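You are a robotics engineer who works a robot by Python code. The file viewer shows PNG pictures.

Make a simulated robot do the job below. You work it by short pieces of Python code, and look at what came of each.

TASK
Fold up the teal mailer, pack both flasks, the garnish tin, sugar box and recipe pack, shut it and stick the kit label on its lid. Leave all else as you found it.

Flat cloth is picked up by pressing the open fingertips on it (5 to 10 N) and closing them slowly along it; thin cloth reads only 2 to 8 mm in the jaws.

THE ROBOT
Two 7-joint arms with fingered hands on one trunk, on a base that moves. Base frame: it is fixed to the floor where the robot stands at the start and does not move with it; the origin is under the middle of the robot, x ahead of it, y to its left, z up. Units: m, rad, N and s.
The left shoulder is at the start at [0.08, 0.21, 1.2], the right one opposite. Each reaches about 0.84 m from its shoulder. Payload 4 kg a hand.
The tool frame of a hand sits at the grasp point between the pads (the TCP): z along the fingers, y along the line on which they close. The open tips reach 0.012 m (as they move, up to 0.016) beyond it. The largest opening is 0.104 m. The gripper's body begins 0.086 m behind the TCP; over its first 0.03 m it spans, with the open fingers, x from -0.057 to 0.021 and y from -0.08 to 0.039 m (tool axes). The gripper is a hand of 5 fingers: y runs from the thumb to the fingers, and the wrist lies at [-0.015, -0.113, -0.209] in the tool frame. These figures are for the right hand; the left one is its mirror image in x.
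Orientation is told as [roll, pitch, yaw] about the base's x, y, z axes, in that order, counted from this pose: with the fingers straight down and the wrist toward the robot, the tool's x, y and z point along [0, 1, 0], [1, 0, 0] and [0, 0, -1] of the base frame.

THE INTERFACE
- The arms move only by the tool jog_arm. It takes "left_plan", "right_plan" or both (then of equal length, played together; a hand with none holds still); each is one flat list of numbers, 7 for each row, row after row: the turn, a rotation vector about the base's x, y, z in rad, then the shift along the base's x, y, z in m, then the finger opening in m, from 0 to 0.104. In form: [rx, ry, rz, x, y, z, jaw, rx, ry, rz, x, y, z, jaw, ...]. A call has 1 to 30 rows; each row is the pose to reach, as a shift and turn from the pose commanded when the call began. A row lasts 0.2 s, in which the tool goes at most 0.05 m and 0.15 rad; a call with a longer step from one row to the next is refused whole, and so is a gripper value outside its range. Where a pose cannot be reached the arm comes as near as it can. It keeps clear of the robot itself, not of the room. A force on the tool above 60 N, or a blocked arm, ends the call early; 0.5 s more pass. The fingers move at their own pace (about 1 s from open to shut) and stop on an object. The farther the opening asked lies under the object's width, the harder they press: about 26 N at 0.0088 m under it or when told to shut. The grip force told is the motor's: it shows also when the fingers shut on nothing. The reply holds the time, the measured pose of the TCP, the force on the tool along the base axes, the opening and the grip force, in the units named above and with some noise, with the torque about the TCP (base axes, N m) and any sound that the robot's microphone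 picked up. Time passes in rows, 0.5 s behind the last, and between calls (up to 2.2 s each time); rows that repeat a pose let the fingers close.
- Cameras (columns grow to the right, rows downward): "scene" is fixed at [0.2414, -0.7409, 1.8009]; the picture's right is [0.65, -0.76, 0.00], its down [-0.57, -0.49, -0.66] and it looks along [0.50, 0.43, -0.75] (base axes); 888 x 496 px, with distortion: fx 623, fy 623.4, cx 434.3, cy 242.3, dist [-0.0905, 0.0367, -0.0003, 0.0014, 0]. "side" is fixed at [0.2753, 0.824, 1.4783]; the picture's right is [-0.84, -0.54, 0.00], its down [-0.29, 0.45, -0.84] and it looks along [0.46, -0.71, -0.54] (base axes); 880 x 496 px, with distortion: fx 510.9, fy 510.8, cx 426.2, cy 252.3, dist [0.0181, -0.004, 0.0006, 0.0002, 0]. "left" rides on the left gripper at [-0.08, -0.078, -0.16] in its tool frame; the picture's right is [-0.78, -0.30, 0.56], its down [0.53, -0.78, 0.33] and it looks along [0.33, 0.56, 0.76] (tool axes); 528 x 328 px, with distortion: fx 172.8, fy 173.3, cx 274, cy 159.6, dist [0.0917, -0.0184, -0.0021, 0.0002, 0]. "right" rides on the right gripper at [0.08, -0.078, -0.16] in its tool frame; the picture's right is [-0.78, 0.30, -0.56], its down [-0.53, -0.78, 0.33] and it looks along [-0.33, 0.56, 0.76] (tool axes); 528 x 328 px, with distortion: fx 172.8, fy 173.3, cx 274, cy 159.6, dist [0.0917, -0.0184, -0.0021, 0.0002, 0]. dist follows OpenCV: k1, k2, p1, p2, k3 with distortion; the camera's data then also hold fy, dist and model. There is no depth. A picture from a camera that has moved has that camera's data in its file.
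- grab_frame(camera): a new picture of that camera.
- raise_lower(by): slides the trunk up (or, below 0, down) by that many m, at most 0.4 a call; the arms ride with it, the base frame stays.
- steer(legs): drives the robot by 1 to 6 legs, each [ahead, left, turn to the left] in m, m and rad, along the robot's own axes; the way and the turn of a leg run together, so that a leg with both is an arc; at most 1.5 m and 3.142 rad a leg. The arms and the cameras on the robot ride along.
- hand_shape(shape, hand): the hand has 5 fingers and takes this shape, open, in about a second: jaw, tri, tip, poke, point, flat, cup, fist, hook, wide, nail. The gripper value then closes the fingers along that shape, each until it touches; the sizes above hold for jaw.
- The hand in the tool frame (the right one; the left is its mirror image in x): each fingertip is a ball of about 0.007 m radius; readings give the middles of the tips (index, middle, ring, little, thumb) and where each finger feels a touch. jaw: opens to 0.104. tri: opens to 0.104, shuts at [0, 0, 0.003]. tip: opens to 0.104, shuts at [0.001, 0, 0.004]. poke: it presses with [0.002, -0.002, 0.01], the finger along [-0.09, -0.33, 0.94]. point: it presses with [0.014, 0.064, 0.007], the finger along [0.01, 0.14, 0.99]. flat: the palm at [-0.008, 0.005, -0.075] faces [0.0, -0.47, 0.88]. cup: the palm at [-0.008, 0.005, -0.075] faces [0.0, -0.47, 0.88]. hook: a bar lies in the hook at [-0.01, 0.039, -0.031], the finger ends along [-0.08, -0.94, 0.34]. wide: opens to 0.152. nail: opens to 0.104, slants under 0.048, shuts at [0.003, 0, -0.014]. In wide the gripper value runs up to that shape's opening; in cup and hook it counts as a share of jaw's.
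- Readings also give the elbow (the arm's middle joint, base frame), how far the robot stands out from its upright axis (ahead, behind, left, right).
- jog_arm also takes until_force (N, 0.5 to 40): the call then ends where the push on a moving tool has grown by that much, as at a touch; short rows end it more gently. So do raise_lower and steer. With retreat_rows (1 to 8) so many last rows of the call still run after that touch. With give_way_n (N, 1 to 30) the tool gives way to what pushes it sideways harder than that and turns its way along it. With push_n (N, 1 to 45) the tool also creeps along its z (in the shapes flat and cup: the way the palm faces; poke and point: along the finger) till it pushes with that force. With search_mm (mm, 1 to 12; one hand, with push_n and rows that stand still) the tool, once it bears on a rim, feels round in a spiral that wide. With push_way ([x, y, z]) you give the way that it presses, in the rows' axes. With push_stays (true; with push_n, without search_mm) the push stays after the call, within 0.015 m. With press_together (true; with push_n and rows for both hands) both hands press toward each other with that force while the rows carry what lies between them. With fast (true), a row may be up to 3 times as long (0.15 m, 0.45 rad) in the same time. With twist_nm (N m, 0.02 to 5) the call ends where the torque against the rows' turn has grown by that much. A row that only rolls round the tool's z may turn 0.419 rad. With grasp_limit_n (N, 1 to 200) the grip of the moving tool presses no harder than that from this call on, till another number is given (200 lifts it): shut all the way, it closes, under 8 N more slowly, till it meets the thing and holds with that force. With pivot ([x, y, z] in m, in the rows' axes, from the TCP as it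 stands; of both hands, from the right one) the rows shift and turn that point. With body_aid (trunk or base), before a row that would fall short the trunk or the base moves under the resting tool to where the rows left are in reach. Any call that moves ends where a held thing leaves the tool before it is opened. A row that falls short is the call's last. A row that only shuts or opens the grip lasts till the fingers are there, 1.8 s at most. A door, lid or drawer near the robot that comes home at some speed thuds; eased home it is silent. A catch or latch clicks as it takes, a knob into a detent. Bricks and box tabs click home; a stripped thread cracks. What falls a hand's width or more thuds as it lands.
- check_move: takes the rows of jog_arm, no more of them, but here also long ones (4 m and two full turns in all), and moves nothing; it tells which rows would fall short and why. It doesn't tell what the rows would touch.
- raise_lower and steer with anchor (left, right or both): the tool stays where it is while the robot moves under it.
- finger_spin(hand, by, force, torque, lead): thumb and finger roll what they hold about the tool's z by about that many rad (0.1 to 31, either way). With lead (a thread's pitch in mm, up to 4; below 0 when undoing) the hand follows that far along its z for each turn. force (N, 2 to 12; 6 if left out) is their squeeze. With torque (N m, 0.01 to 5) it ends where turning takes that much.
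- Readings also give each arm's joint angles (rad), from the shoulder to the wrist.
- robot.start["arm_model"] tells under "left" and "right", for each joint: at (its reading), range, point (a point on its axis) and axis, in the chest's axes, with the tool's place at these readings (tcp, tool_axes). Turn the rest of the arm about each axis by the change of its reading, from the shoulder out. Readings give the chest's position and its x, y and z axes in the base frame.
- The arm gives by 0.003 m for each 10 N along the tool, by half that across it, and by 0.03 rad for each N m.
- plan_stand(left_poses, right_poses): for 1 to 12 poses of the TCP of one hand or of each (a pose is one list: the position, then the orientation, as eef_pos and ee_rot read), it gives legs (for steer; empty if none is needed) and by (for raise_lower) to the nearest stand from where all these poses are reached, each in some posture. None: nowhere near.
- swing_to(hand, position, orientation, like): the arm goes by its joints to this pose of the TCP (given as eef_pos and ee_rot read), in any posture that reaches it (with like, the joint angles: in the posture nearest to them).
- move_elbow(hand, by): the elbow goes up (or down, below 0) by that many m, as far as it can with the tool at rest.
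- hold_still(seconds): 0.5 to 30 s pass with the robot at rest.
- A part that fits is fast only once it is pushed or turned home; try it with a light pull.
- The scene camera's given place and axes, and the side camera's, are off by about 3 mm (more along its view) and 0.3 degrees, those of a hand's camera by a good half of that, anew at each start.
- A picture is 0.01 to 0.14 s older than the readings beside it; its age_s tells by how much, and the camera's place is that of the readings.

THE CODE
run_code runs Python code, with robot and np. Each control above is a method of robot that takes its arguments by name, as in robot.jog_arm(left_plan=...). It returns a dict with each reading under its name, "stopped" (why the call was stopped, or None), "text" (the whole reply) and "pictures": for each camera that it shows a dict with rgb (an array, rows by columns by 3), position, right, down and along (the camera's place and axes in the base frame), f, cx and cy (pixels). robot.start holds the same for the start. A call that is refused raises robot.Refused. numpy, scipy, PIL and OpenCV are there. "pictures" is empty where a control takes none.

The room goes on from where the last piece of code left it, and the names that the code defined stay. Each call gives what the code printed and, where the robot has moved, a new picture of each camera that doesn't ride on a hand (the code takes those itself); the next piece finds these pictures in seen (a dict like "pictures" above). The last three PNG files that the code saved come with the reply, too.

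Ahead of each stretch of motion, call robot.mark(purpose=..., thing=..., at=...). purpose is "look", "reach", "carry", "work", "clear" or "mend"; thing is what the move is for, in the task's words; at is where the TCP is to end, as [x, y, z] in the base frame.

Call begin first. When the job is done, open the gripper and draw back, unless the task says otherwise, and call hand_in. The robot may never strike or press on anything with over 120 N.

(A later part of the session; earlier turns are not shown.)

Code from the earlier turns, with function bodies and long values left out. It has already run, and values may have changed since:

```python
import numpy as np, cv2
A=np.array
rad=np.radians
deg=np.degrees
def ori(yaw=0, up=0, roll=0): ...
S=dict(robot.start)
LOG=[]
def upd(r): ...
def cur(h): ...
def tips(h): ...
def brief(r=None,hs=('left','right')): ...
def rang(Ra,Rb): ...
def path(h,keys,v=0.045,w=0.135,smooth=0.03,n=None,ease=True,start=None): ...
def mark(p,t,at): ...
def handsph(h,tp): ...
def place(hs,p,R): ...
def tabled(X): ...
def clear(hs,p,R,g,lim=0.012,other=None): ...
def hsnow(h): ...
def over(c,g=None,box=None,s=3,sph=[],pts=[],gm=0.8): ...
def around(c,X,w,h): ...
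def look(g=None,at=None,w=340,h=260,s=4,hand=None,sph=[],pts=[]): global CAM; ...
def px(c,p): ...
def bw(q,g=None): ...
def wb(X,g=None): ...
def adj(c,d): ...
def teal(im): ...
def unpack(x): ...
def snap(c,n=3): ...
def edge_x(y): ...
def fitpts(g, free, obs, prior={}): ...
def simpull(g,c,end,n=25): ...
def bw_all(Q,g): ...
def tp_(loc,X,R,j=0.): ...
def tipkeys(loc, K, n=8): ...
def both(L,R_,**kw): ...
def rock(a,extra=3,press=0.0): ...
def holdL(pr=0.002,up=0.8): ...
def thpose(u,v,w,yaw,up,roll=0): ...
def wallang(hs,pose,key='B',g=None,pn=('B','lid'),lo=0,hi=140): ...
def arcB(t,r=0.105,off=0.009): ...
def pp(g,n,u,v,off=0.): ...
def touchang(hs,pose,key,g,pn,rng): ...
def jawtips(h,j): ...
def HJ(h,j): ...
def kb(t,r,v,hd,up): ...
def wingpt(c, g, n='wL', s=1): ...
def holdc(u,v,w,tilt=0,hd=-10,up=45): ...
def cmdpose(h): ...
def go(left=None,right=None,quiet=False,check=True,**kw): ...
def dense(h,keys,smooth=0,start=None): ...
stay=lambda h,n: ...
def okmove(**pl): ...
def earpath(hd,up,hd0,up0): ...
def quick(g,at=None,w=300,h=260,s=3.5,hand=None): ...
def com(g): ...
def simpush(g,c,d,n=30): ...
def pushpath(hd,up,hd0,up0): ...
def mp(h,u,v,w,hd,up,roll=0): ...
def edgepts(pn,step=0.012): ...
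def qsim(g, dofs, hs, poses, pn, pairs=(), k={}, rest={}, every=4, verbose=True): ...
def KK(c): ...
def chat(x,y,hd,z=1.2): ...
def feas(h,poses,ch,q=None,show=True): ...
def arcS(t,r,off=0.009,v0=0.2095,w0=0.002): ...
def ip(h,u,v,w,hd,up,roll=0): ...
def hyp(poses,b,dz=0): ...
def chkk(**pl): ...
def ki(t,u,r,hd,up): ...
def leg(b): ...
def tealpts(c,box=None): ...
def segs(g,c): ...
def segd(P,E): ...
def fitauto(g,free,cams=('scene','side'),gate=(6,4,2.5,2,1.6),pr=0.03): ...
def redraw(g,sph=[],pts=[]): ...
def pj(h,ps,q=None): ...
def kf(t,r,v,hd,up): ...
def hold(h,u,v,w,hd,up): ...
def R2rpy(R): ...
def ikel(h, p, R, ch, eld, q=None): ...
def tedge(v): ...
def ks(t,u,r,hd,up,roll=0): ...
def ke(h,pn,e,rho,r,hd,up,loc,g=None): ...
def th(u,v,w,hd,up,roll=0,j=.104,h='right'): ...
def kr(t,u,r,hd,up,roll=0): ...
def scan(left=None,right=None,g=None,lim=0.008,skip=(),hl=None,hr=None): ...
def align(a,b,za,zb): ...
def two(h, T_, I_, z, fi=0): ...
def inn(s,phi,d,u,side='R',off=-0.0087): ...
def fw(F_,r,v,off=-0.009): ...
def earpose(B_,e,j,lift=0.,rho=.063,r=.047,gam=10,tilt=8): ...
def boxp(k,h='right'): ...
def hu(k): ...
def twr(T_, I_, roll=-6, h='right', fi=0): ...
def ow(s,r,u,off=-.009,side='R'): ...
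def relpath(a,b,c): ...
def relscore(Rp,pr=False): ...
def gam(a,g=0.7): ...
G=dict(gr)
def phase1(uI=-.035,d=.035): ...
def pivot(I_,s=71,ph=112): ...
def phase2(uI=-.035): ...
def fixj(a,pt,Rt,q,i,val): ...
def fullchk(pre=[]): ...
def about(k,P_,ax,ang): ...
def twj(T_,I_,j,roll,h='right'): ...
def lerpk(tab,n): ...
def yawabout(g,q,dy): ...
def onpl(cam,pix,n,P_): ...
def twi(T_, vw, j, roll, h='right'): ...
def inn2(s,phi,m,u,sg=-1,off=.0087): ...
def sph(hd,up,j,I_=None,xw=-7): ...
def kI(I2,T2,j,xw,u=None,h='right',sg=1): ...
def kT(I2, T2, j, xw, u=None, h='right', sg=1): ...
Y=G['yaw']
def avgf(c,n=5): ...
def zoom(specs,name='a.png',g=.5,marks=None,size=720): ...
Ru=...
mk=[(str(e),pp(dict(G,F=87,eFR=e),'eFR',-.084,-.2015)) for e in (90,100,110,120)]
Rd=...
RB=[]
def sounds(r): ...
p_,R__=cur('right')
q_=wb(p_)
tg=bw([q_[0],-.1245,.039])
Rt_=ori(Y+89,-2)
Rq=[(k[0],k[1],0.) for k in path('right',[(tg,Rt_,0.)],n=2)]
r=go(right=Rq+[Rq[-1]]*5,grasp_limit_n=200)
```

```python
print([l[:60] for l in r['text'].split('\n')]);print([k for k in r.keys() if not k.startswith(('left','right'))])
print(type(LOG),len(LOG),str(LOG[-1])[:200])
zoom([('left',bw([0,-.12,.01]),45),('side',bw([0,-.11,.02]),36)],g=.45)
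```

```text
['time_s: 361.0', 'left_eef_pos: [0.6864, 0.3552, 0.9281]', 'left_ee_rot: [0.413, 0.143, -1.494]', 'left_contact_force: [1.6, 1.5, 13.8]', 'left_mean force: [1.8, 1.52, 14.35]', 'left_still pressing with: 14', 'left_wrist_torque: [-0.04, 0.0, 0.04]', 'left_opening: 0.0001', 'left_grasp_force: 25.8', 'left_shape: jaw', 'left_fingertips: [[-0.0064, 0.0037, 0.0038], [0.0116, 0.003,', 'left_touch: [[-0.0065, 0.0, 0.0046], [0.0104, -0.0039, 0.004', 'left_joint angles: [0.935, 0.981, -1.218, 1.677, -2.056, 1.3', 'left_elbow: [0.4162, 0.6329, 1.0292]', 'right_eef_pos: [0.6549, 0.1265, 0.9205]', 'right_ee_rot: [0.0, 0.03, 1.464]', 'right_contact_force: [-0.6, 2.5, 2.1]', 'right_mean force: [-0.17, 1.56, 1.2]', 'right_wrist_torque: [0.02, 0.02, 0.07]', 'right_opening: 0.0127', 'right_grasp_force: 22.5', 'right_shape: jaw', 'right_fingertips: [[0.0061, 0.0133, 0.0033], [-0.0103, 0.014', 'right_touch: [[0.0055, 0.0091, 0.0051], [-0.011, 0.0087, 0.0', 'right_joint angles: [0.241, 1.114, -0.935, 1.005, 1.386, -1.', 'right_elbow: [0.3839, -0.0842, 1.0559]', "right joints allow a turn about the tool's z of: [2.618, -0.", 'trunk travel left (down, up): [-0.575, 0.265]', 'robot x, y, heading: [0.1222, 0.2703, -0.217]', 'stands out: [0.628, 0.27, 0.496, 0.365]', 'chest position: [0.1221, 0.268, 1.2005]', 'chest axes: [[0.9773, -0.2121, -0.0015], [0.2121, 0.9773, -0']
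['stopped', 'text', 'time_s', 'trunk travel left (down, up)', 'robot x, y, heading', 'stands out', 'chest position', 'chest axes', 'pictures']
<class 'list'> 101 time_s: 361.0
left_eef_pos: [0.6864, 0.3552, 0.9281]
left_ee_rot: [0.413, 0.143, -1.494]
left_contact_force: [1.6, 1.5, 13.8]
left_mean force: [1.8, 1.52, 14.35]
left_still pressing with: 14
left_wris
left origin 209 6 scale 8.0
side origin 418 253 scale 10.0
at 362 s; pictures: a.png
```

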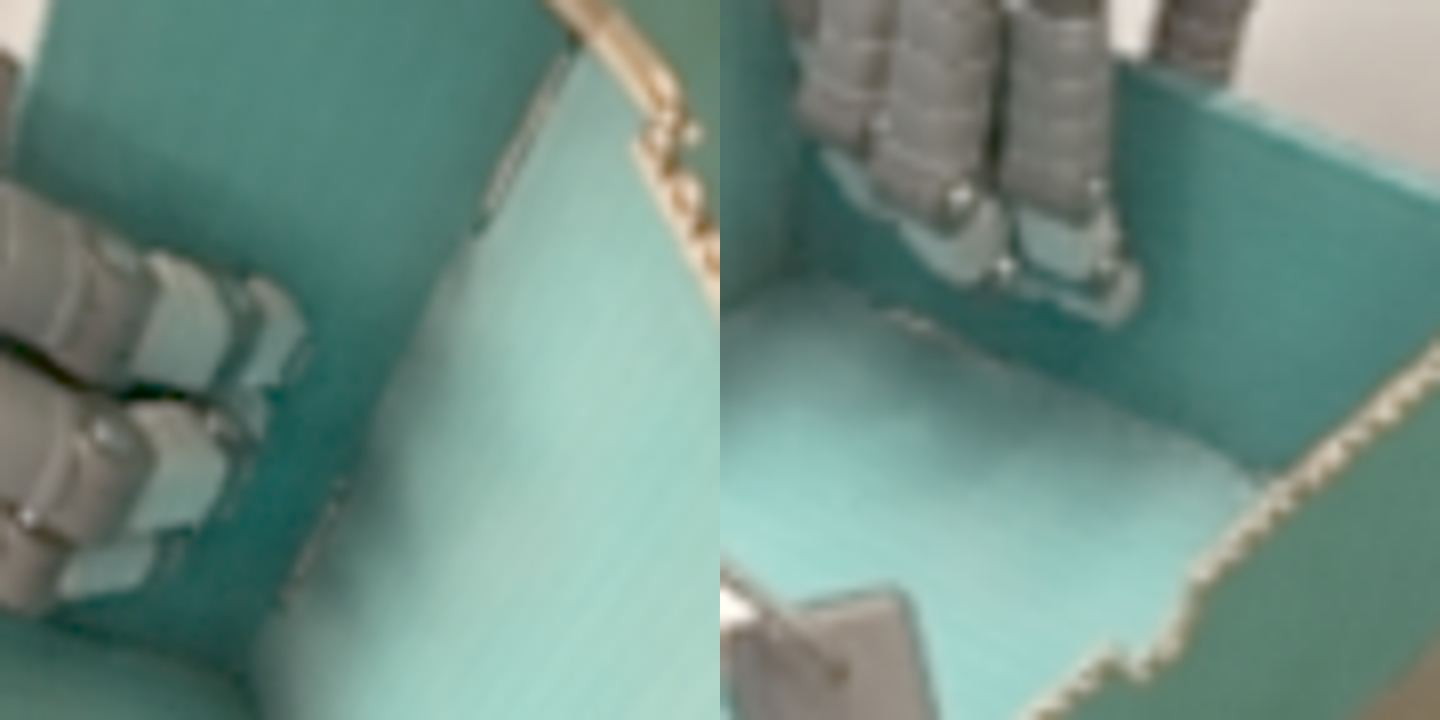

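```python
gr=fitauto(dict(G,F=82),['x','y','yaw','B','lid','F','sL'],gate=(4,2.5,2,1.6))
mk=[('%d'%(-v*1e4) if u==-.06 else '',bw([u,v,.0015],gr)) for u in (-.06,-.028,0,.028,.06) for v in (-.1235,-.1185,-.1135,-.1085)]
zoom([('left',bw([0,-.12,.01]),40),('side',bw([0,-.115,.01]),30)],g=.45,marks=mk)
p_,R__=cur('right');print(np.round([wb(p_+R__@A(t),gr) for t in S['right_touch'] if t is not None],4))
```

```text
{'x': 0.6579, 'y': 0.2514, 'yaw': -5.3, 'B': 89.3, 'lid': 7.7, 'F': 81.9, 'sL': 47.7} inliers {'scene': (386, 653), 'side': (550, 952)}
left origin 214 11 scale 9.0
side origin 425 262 scale 12.0
[[ 0.0032 -0.1156  0.0338]
 [ 0.0196 -0.1163  0.0336]
 [ 0.0509 -0.1175  0.0503]
 [ 0.0078 -0.1298  0.0383]]
at 362 s; pictures: a.png
```

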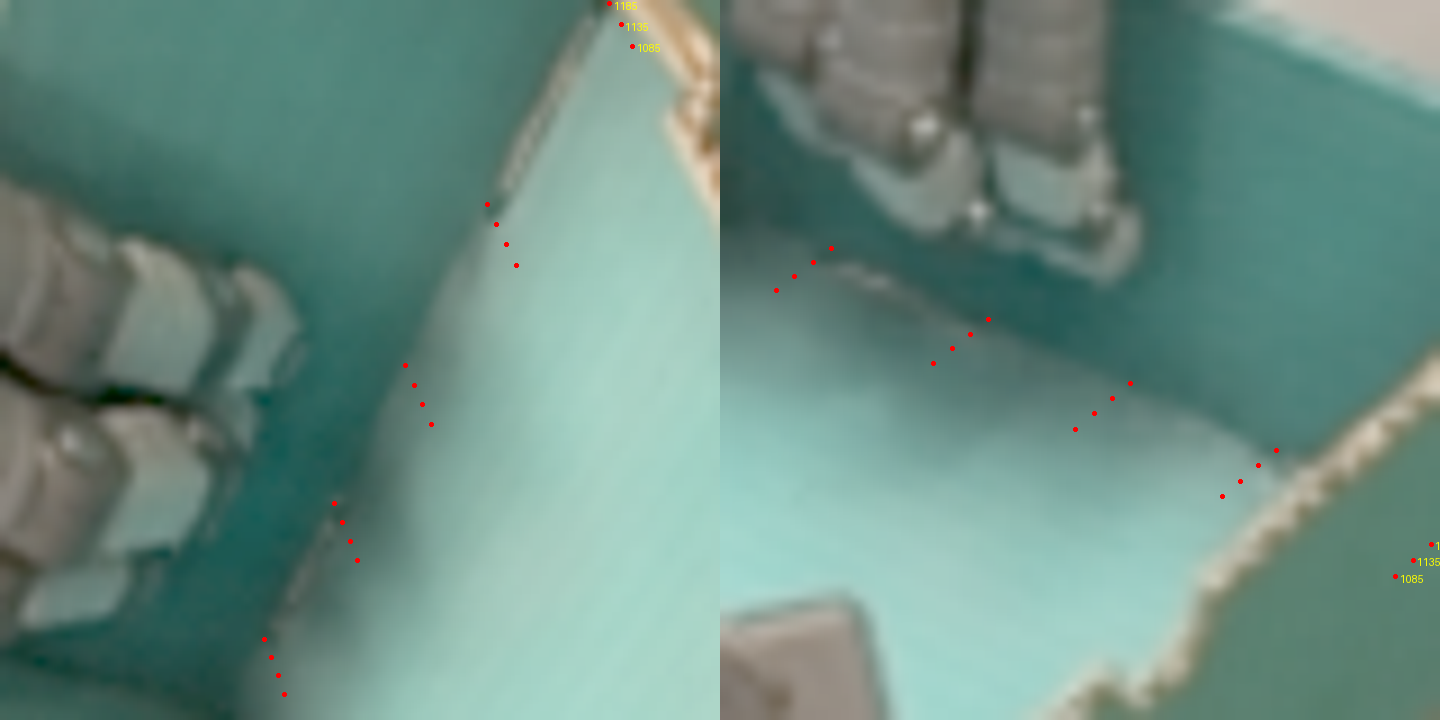

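```python
G.update({k:gr[k] for k in('x','y','yaw','B','lid','F','sL')});G['x']+=.0005;Y=G['yaw']
p_,R__=cmdpose('right')
mark('work','teal mailer, right inner panel',p_)
r=go(right=[(p_,R__,.03)],check=False);print(sounds(r))
print(np.round([wb(t) for t in tips('right')],3),S['right_touch'] if 'right_touch' in S else None)
for c in ('left','side'):CAM[c]=snap(c)
zoom([('left',bw([0,-.12,.01]),40),('side',bw([0,-.115,.01]),30)],g=.45,marks=mk)
```

```text
t 362.9 stopped: None
  left [0.6864, 0.355, 0.9281] [0.411, 0.143, -1.492] F [2.2, 1.1, 14.5] T [-0.02, 0.0, 0.06] op 0.0001 g 25.8
  right [0.6539, 0.1272, 0.9192] [-0.002, 0.03, 1.462] F [0.1, 0.1, 1.0] T [0.03, 0.02, 0.01] op 0.0306 g 0.1
  > left_mean force: [1.61, 1.66, 14.37]
  > left_still pressing with: 14
  > left_touch: [[-0.0074, 0.0002, 0.0047], [0.01, -0.0033, 0.0038], [0.0263, -0.0052, -0.0015], -, [-0.0002, -0.0041, 0.0025]]
  > right_mean force: [-0.15, -0.28, 0.84]
  > right joints allow a turn about the tool's z of: [2.618, -0.873]
[]
[[ 0.002 -0.102  0.034]
 [ 0.019 -0.103  0.034]
 [ 0.035 -0.103  0.037]
 [ 0.051 -0.1    0.049]
 [ 0.007 -0.146  0.035]] [[0.0055, 0.0091, 0.0051], [-0.011, 0.0087, 0.0053], None, [-0.0423, 0.0074, -0.0113], [0.0006, -0.0051, 0.0011]]
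left origin 214 10 scale 9.0
side origin 426 261 scale 12.0
at 363 s; pictures: scene, side, a.png
```

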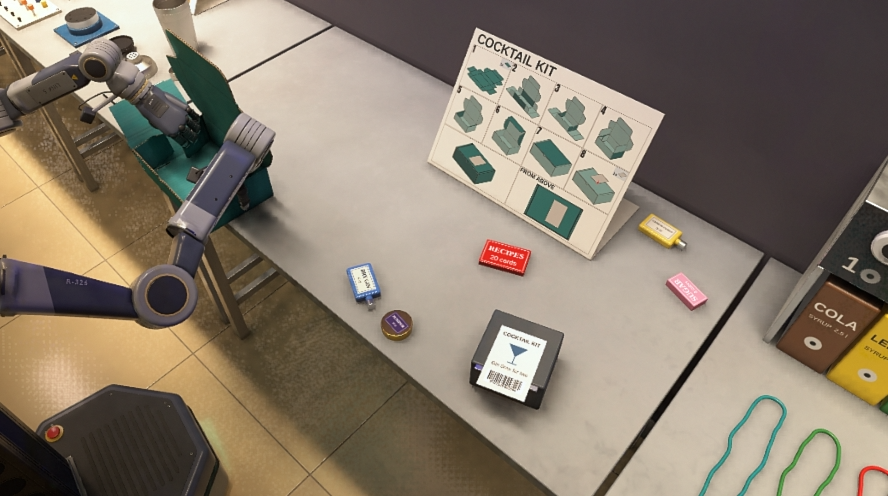

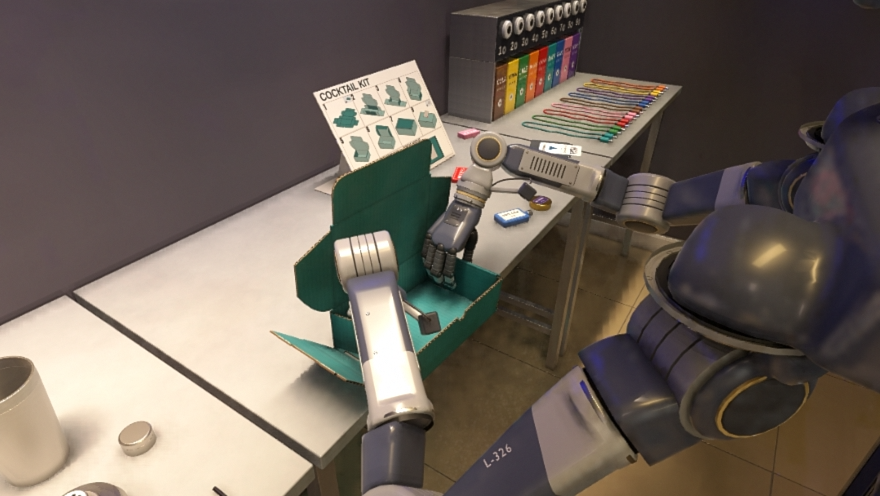

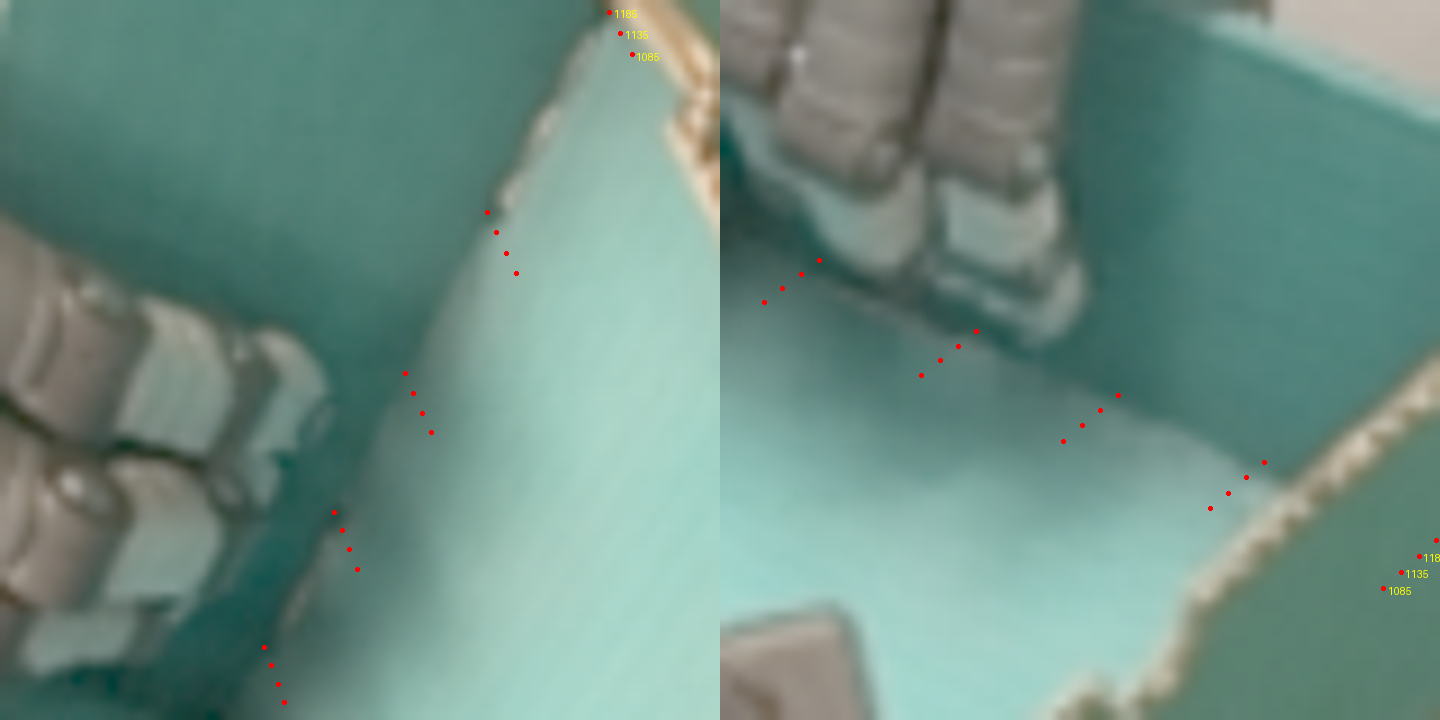

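```python
def leftkeys(j=.056,u=.002):
    t=jawtips('left',j);D=np.linalg.norm(t[0]-t[4]);K_=[];Gs=[]
    for s,ph,m,up,off in ((48,0,.066,52,.022),(48,0,.066,53,.011),(58,3,.065,54,.01),(68,6,.063,55,.01),(78,9,.061,55,.01),(88,13,.059,55,.01),(90,26,.057,54,.01),(90,40,.056,52,.01)):
        I_=inn2(s,ph,m,u,1,off);K_.append(twj(I_+[.003,D*np.cos(rad(up)),-D*np.sin(rad(up))],I_,j,-2,'left'));Gs.append(dict(sL=s,iL=ph))
    for ph,m in ((53,.055),(65,.055),(77,.055),(89,.056),(99,.057),(108,.0585),(117,.060)):
        I_=inn2(90,ph,m,u,1,.0095);vt=.1365;K_.append(twj([u+.003,vt,I_[2]-np.sqrt(D*D-(vt-I_[1])**2-.003**2)],I_,j,-2,'left'));Gs.append(dict(sL=90,iL=ph))
    fin=(bw([u+.005,.1245,.036]),ori(Y-89,-1),0.)
    return K_,Gs,fin
Gold=dict(G);Gn=dict(G,x=.745,y=.09,yaw=0.,B=83,lid=8,F=82,eBL=85,eFL=85,sL=48,iL=0,sR=90,iR=180)
G=dict(Gn);Y=0.
KL,GL,fin=leftkeys()
for k,g in zip(KL+[fin],GL+[dict(sL=90,iL=180)]):print(g,boxp(k,'left')[0],boxp(k,'left')[4],hu(k),clear(HJ('left',k[2] or .012),k[0],k[1],dict(G,**g),.005))
Lhi=(bw([0,.2,.175]),ori(-88,25),.056);Lo=(bw([.005,.285,.13]),ori(-88,45),.056)
Rh_=(bw([.007,-.1245,.039]),ori(89,-2),0.)
G=dict(Gold);Y=G['yaw']
pc,Rc_=cur('left');Lup_=(pc-Rc_[:,2]*.07,Rc_,.03)
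for b in ((.22,.15,0),(.25,.17,0),(.22,.18,-8),(.2,.12,0)):
    Lp=hyp([Lhi,Lo]+KL+path('left',[fin],start=KL[-1],n=3),b)
    pre=path('left',[Lup_,Lp[0]],n=6)+path('left',[Lp[1]],start=Lp[0],n=3)
    print(b,chkk(left=pre+Lp[2:])[:330]);print('   R',chkk(right=hyp([Rh_],b))[:150])
```

```text
{'sL': 48, 'iL': 0} [0.002, 0.241, 0.092] [0.005, 0.285, 0.036] {'hd': -86, 'up': 53, 'xw': 2, 'j': 0.056} 
{'sL': 48, 'iL': 0} [0.002, 0.233, 0.1] [0.005, 0.275, 0.043] {'hd': -86, 'up': 54, 'xw': 2, 'j': 0.056} iL-idxT:2
{'sL': 58, 'iL': 3} [0.002, 0.21, 0.118] [0.005, 0.251, 0.061] {'hd': -86, 'up': 55, 'xw': 2, 'j': 0.056} iL-idxT:1
{'sL': 68, 'iL': 6} [0.002, 0.184, 0.13] [0.005, 0.225, 0.072] {'hd': -86, 'up': 56, 'xw': 2, 'j': 0.056} iL-idxT:1
{'sL': 78, 'iL': 9} [0.002, 0.157, 0.137] [0.005, 0.198, 0.078] {'hd': -86, 'up': 56, 'xw': 2, 'j': 0.056} iL-idxT:1
{'sL': 88, 'iL': 13} [0.002, 0.129, 0.138] [0.005, 0.17, 0.079] {'hd': -86, 'up': 56, 'xw': 2, 'j': 0.056} iL-idxT:1
{'sL': 90, 'iL': 26} [0.002, 0.112, 0.134] [0.005, 0.154, 0.076] {'hd': -86, 'up': 55, 'xw': 2, 'j': 0.056} iL-idxT:-0
{'sL': 90, 'iL': 40} [0.002, 0.1, 0.127] [0.005, 0.143, 0.071] {'hd': -86, 'up': 53, 'xw': 2, 'j': 0.056} iL-idxT:-1
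{'sL': 90, 'iL': 53} [0.002, 0.09, 0.119] [0.005, 0.136, 0.065] {'hd': -86, 'up': 50, 'xw': 2, 'j': 0.056} eBL-thT:-1 sL-thT:-0 iL-idxT:-2
{'sL': 90, 'iL': 65} [0.002, 0.082, 0.11] [0.005, 0.136, 0.064] {'hd': -87, 'up': 41, 'xw': 2, 'j': 0.056} eBL-thT:-1 sL-thT:-1 iL-idxT:-3
{'sL': 90, 'iL': 77} [0.002, 0.077, 0.1] [0.005, 0.136, 0.061] {'hd': -87, 'up': 34, 'xw': 2, 'j': 0.056} eBL-thT:-1 sL-thT:-0 iL-idxT:-3
{'sL': 90, 'iL': 89} [0.002, 0.072, 0.088] [0.005, 0.137, 0.058] {'hd': -87, 'up': 26, 'xw': 2, 'j': 0.056} eBL-thT:-2 sL-thT:-0 iL-idxT:-4
{'sL': 90, 'iL': 99} [0.002, 0.07, 0.08] [0.005, 0.137, 0.054] {'hd': -87, 'up': 22, 'xw': 2, 'j': 0.056} eBL-thT:-2 sL-thT:-0 iL-midT:-3
{'sL': 90, 'iL': 108} [0.002, 0.069, 0.071] [0.005, 0.136, 0.048] {'hd': -87, 'up': 20, 'xw': 2, 'j': 0.056} eBL-thT:-2 sL-thT:-1 iL-midT:-3
{'sL': 90, 'iL': 117} [0.002, 0.069, 0.062] [0.005, 0.137, 0.038] {'hd': -87, 'up': 21, 'xw': 2, 'j': 0.056} eBL-thT:-3 sL-thT:-0 iL-midT:-2
{'sL': 90, 'iL': 180} [0.001, 0.117, 0.032] [0.007, 0.133, 0.033] {'hd': -89, 'up': -1, 'xw': 0, 'j': 0.0} eBL-thT:-2 sL-thT:2 iL-midT:1
Traceback (most recent call last):
  File "code140", line 20, in <module>
    print(b,chkk(left=pre+Lp[2:])[:330]);print('   R',chkk(right=hyp([Rh_],b))[:150])
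            ~~~~^^^^^^^^^^^^^^^^^
  File "code65", line 9, in chkk
    pl,n=pad(pl);t=robot.check_move(**{h+'_plan':rows(h,v,cmdpose(h)) for h,v in pl.items()})['text']
                   ~~~~~~~~~~~~~~~~^^^^^^^^^^^^^^^^^^^^^^^^^^^^^^^^^^^^^^^^^^^^^^^^^^^^^^^^^^
Refused: plan must be a list of 7 to 210 entries
at 363 s; pictures: none, as the robot has not moved
```

```python
for b in ((.22,.15,0),(.25,.17,0),(.22,.18,-8),(.2,.12,0)):
    Lp=hyp([Lhi,Lo]+KL+path('left',[fin],start=KL[-1],n=3),b)
    pre=path('left',[Lup_,Lp[0]],n=6)+path('left',[Lp[1]],start=Lp[0],n=3)
    print(b,len(pre),chkk(left=(pre+Lp[2:])[-30:])[:330]);print('   R',chkk(right=hyp([Rh_],b))[:150])
```

```text
(0.22, 0.15, 0) 13 every row is in reach
   R every row is in reach
(0.25, 0.17, 0) 13 every row is in reach
   R every row is in reach
(0.22, 0.18, -8) 12 every row is in reach
   R every row is in reach
(0.2, 0.12, 0) 13 every row is in reach
   R every row is in reach
at 363 s; pictures: scene, side
```

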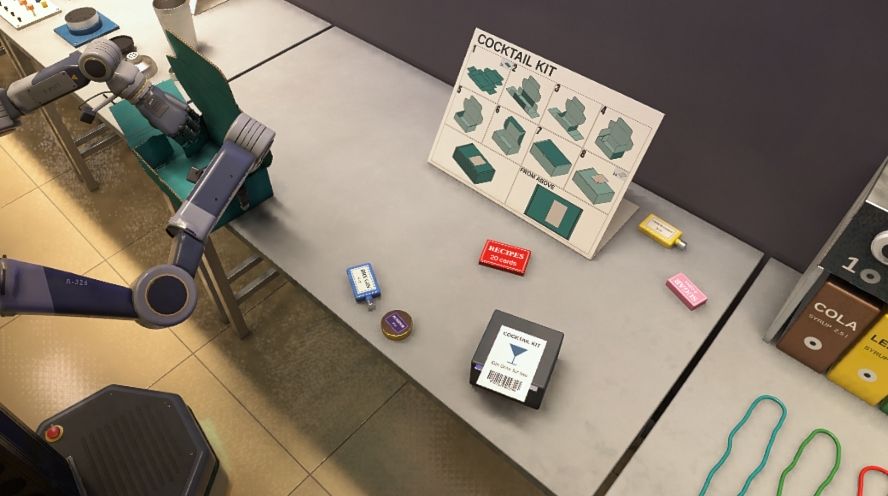

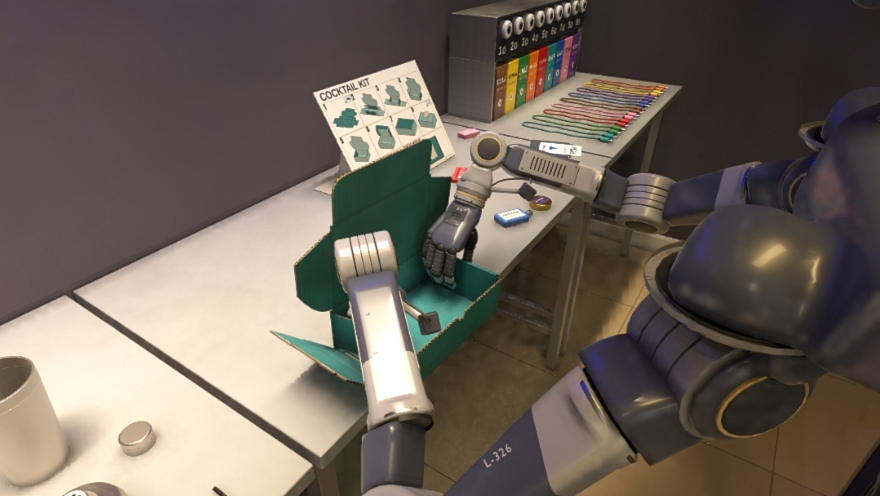

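```python
for b in ((.209,.058,-7),(.215,.09,-7)):
    Lp=hyp([Lhi,Lo]+KL+path('left',[fin],start=KL[-1],n=3),b)
    pre=path('left',[Lup_,Lp[0]],n=6)+path('left',[Lp[1]],start=Lp[0],n=3)
    print(b,len(pre),chkk(left=(pre+Lp[2:])[-30:])[:330])
pr_,Rr_=cmdpose('right');pc,Rc_=cur('left')
Lhi0=(bw([0,.19,.175]),ori(Y-86,22),.056)
Lp=[(pc,Rc_,.028)]*2+path('left',[(pc-Rc_[:,2]*.05+[0,0,.01],Rc_,.028),(bw([-.005,.14,.15]),ori(Y-84,6,10)if False else Rc_,.04),Lhi0],start=(pc,Rc_,.028),v=.035)
gt=dict(G,B=85,eBL=97,eFL=86)
print(len(Lp),okmove(left=Lp));scan(left=Lp,g=gt,lim=.006)
```

```text
(0.209, 0.058, -7) 12 every row is in reach
(0.215, 0.09, -7) 12 every row is in reach
12 (True, 'every row is in reach')
(0, 'left', 'eFL-thP:6 eBL-thT:3')
(1, 'left', 'eFL-thP:6 eBL-thT:3')
(2, 'left', 'eBL-thT:1')
at 363 s; pictures: scene, side
```

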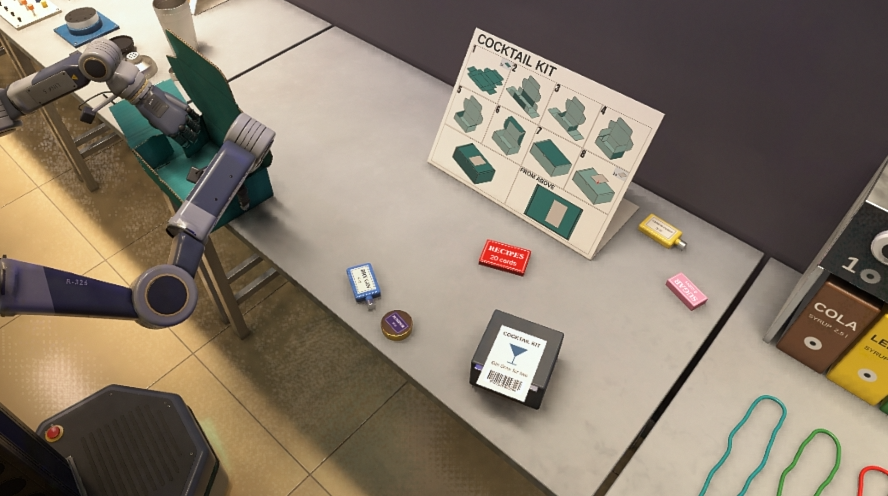

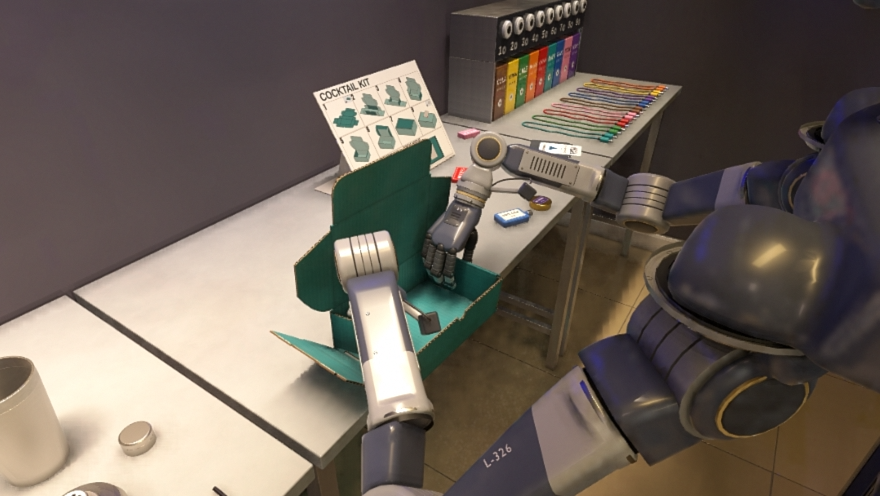

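```python
mark('reach','teal mailer, right wall',pr_)
r=go(right=[(pr_,Rr_,0.)],check=False,quiet=True);print(S['right_opening'],S['right_grasp_force'],sounds(r))
mark('clear','teal mailer, left back ear',Lhi0[0])
pr_,Rr_=cur('right')
Rp=[(pr_+[0,0,.004*max(0,i-len(Lp)+4)/3],Rr_,0.) for i in range(len(Lp))]
r=go(left=Lp,right=Rp)
if not r['stopped']:
    rel=(Rr_.T@(A([G['x'],G['y'],G['z']])-pr_),G['yaw']-deg(np.arctan2(Rr_[1,1],Rr_[0,1])))
    mark('carry','teal mailer',[.752,-.034,pr_[2]+.004])
    r=upd(robot.steer(legs=[leg((.209,.058,-7))]));brief(r);print(S['robot x, y, heading'])
    p_,R__=cur('right');c_=p_+R__@rel[0];G.update(x=float(c_[0]),y=float(c_[1]),yaw=float(rel[1]+deg(np.arctan2(R__[1,1],R__[0,1]))),B=83,eBL=85,eFL=85);Y=G['yaw'];print(G['x'],G['y'],Y)
    look(G,at=bw([0,.04,.07]))
    gr=fitauto(G,['x','y','yaw','B','lid','F','sL'],gate=(8,6,4,2.5,2,1.6));redraw(gr)
```

```text
0.0045 26.5 []
t 367.9 stopped: None
  left [0.6756, 0.4406, 1.0538] [-0.009, -0.384, -1.598] F [1.1, -0.5, -0.2] T [0.03, -0.01, 0.0] op 0.0542 g 0.0
  right [0.654, 0.1265, 0.9226] [0.0, 0.031, 1.462] F [1.2, 0.3, -0.7] T [0.04, 0.01, 0.04] op 0.0047 g 26.3
  > right_touch: [[0.0054, 0.0041, 0.0045], [-0.0117, 0.0037, 0.0036], [-0.0259, 0.0025, 0.0008], [-0.0421, 0.0012, -0.0113], [0.0006, -0.0051, 0.0017]]
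  > left joints allow a turn about the tool's z of: [1.047, -0.873]
  > right joints allow a turn about the tool's z of: [3.665, -0.873]
t 370.2 stopped: None
  left [0.7443, 0.2818, 1.0531] [-0.006, -0.386, -1.502] F [0.0, 0.9, 0.4] T [-0.01, 0.0, -0.02] op 0.0542 g 0.1
  right [0.7534, -0.0333, 0.9235] [-0.003, 0.032, 1.555] F [-0.1, -0.3, 0.0] T [0.06, 0.01, -0.03] op 0.0047 g 26.1
  > right_touch: [[0.0091, 0.0046, 0.0039], [-0.0095, 0.0032, 0.0031], [-0.0265, 0.0023, -0.0009], -, [0.0008, -0.0041, 0.0017]]
[0.2078, 0.0544, -0.117]
0.7462216881270014 0.09043567565852739 -0.02692270876532632
{'x': 0.7591, 'y': 0.0896, 'yaw': -4.5, 'B': 95.5, 'lid': 0.5, 'F': 83.7, 'sL': 56.2} inliers {'scene': (300, 488), 'side': (298, 521)}
at 370 s; pictures: scene, side, c.png, a.png, b.png
```

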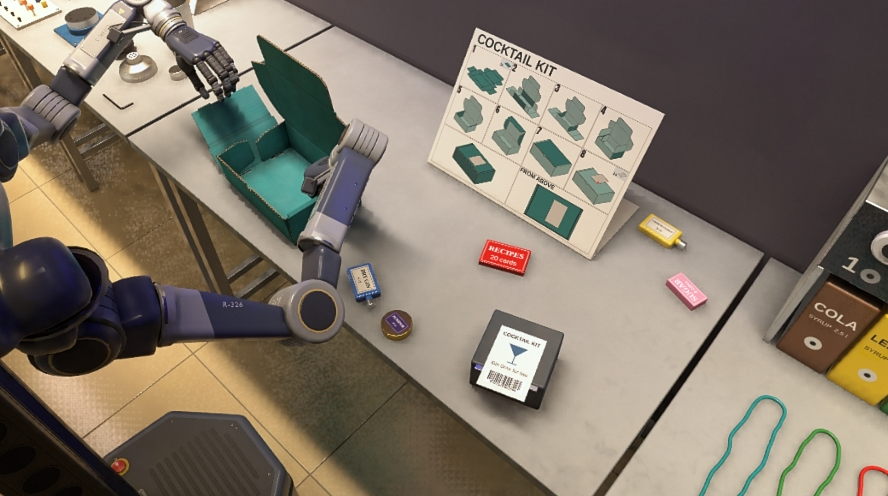

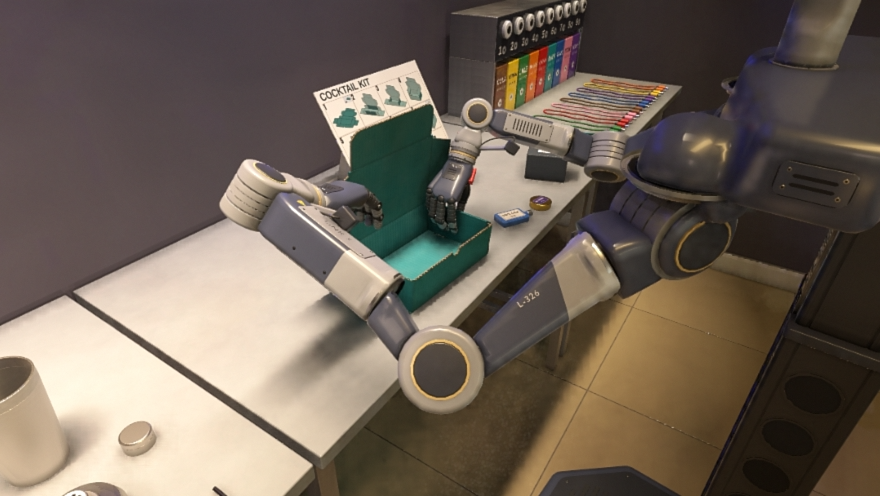

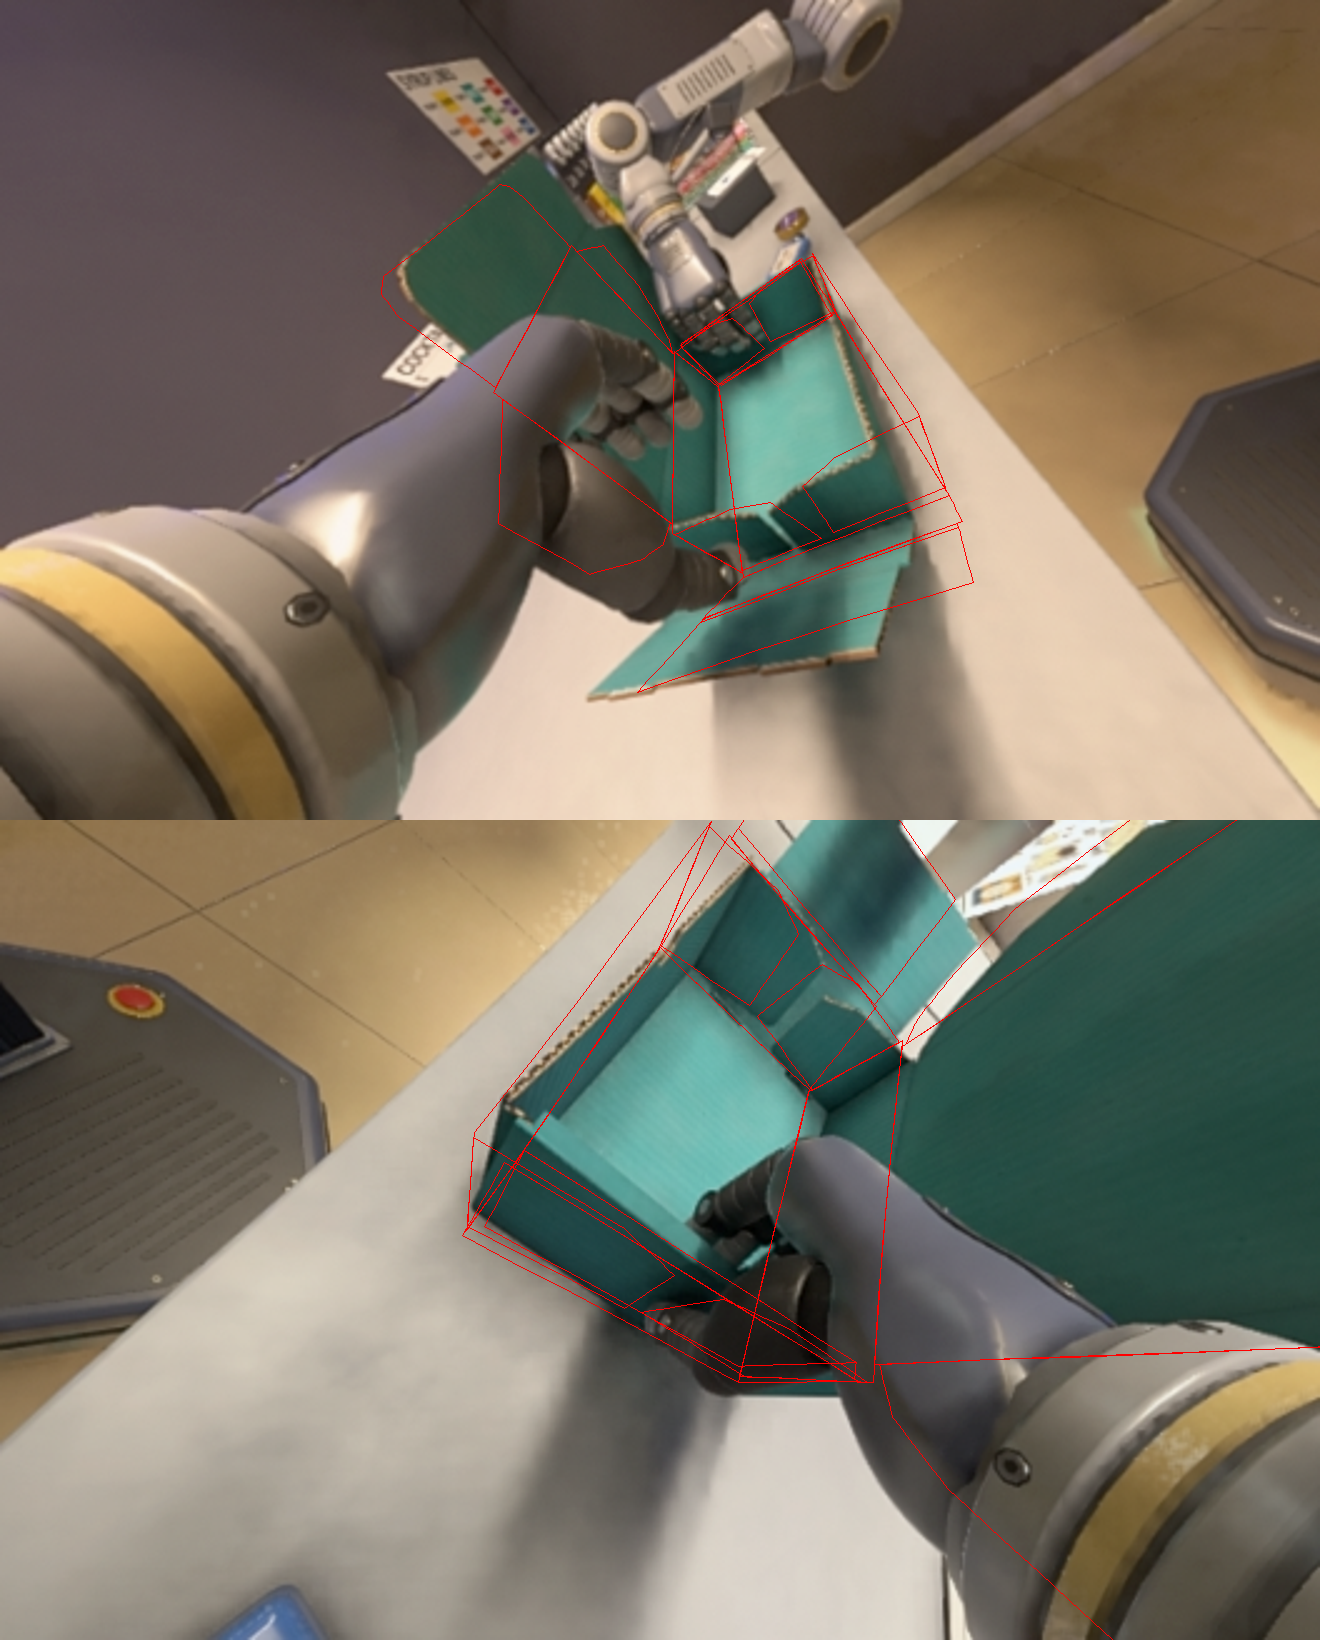

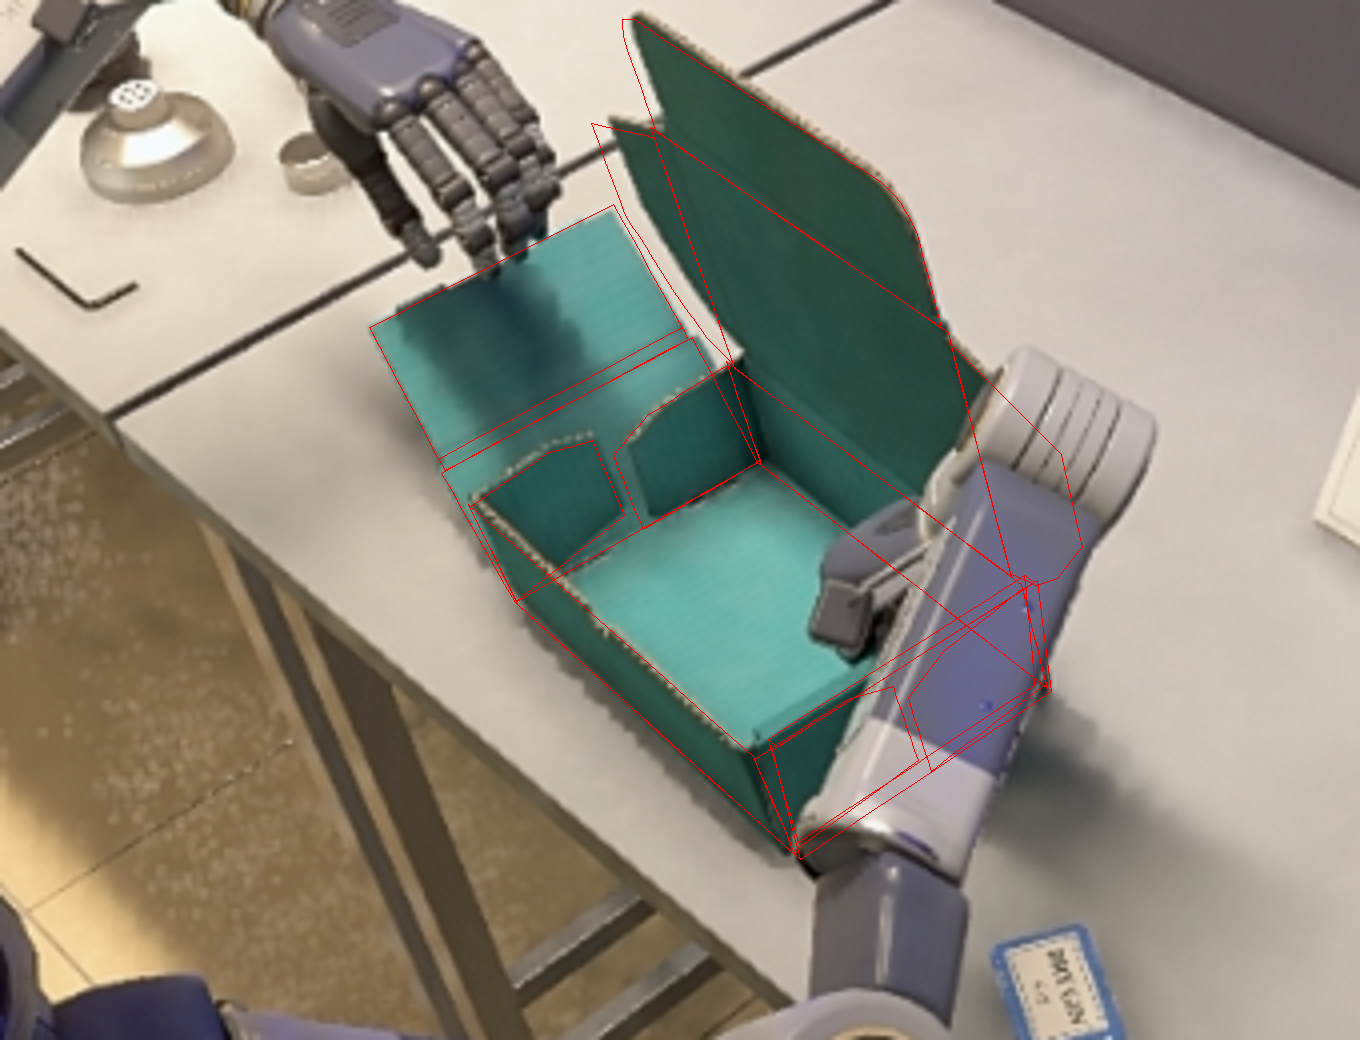

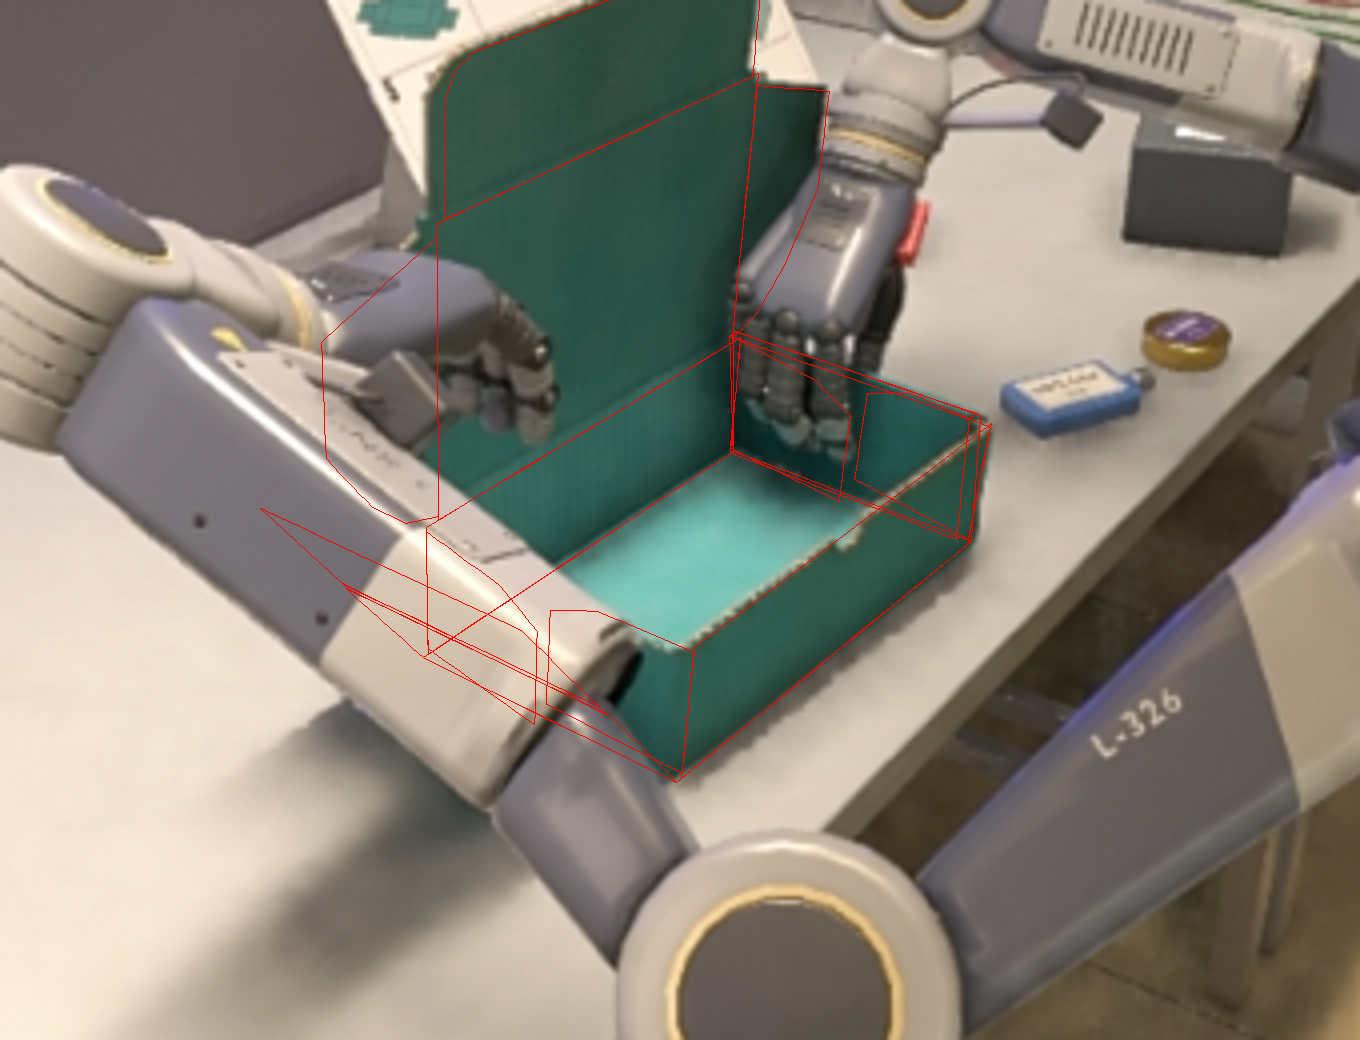

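```python
p_,R__=cmdpose('right')
mark('carry','teal mailer',p_-[0,0,.005])
r=go(right=[(p_-[0,0,.002],R__,0.),(p_-[0,0,.004],R__,0.)]+[(p_-[0,0,.004],R__,0.)]*5,check=False,push_n=14,push_way=[0,0,-1],push_stays=True)
g0=dict(G,x=.759,y=.0885,yaw=-4.5,B=84,lid=8)
look(g0,at=bw([0,.04,.07]))
gr=fitauto(g0,['x','y','yaw','B','lid','F','sL'],gate=(8,6,4,2.5,2,1.6));look(gr,at=bw([0,.04,.07]))
```

```text
t 372.0 stopped: None
  left [0.744, 0.2816, 1.0534] [-0.004, -0.385, -1.503] F [0.1, 0.0, -0.3] T [-0.01, -0.02, 0.03] op 0.0542 g 0.0
  right [0.7526, -0.0327, 0.9188] [-0.009, 0.029, 1.556] F [-0.7, -0.8, 12.6] T [0.05, -0.03, -0.07] op 0.005 g 25.6
  > left_mean force: [0.25, -0.06, 0.18]
  > right_mean force: [-0.48, -1.23, 14.51]
  > right_still pressing with: 14
  > right_touch: [[0.0086, 0.0046, 0.0044], [-0.0112, 0.0037, 0.0025], [-0.0273, 0.0008, -0.0012], [-0.0425, 0.0002, -0.0113], [0.001, -0.0058, 0.0025]]
  > right joints allow a turn about the tool's z of: [2.618, -0.873]
{'x': 0.7573, 'y': 0.0885, 'yaw': -5.2, 'B': 87.8, 'lid': 9.2, 'F': 83.7, 'sL': 52.3} inliers {'scene': (313, 490), 'side': (277, 518)}
at 372 s; pictures: scene, side, a.png, b.png, c.png
```

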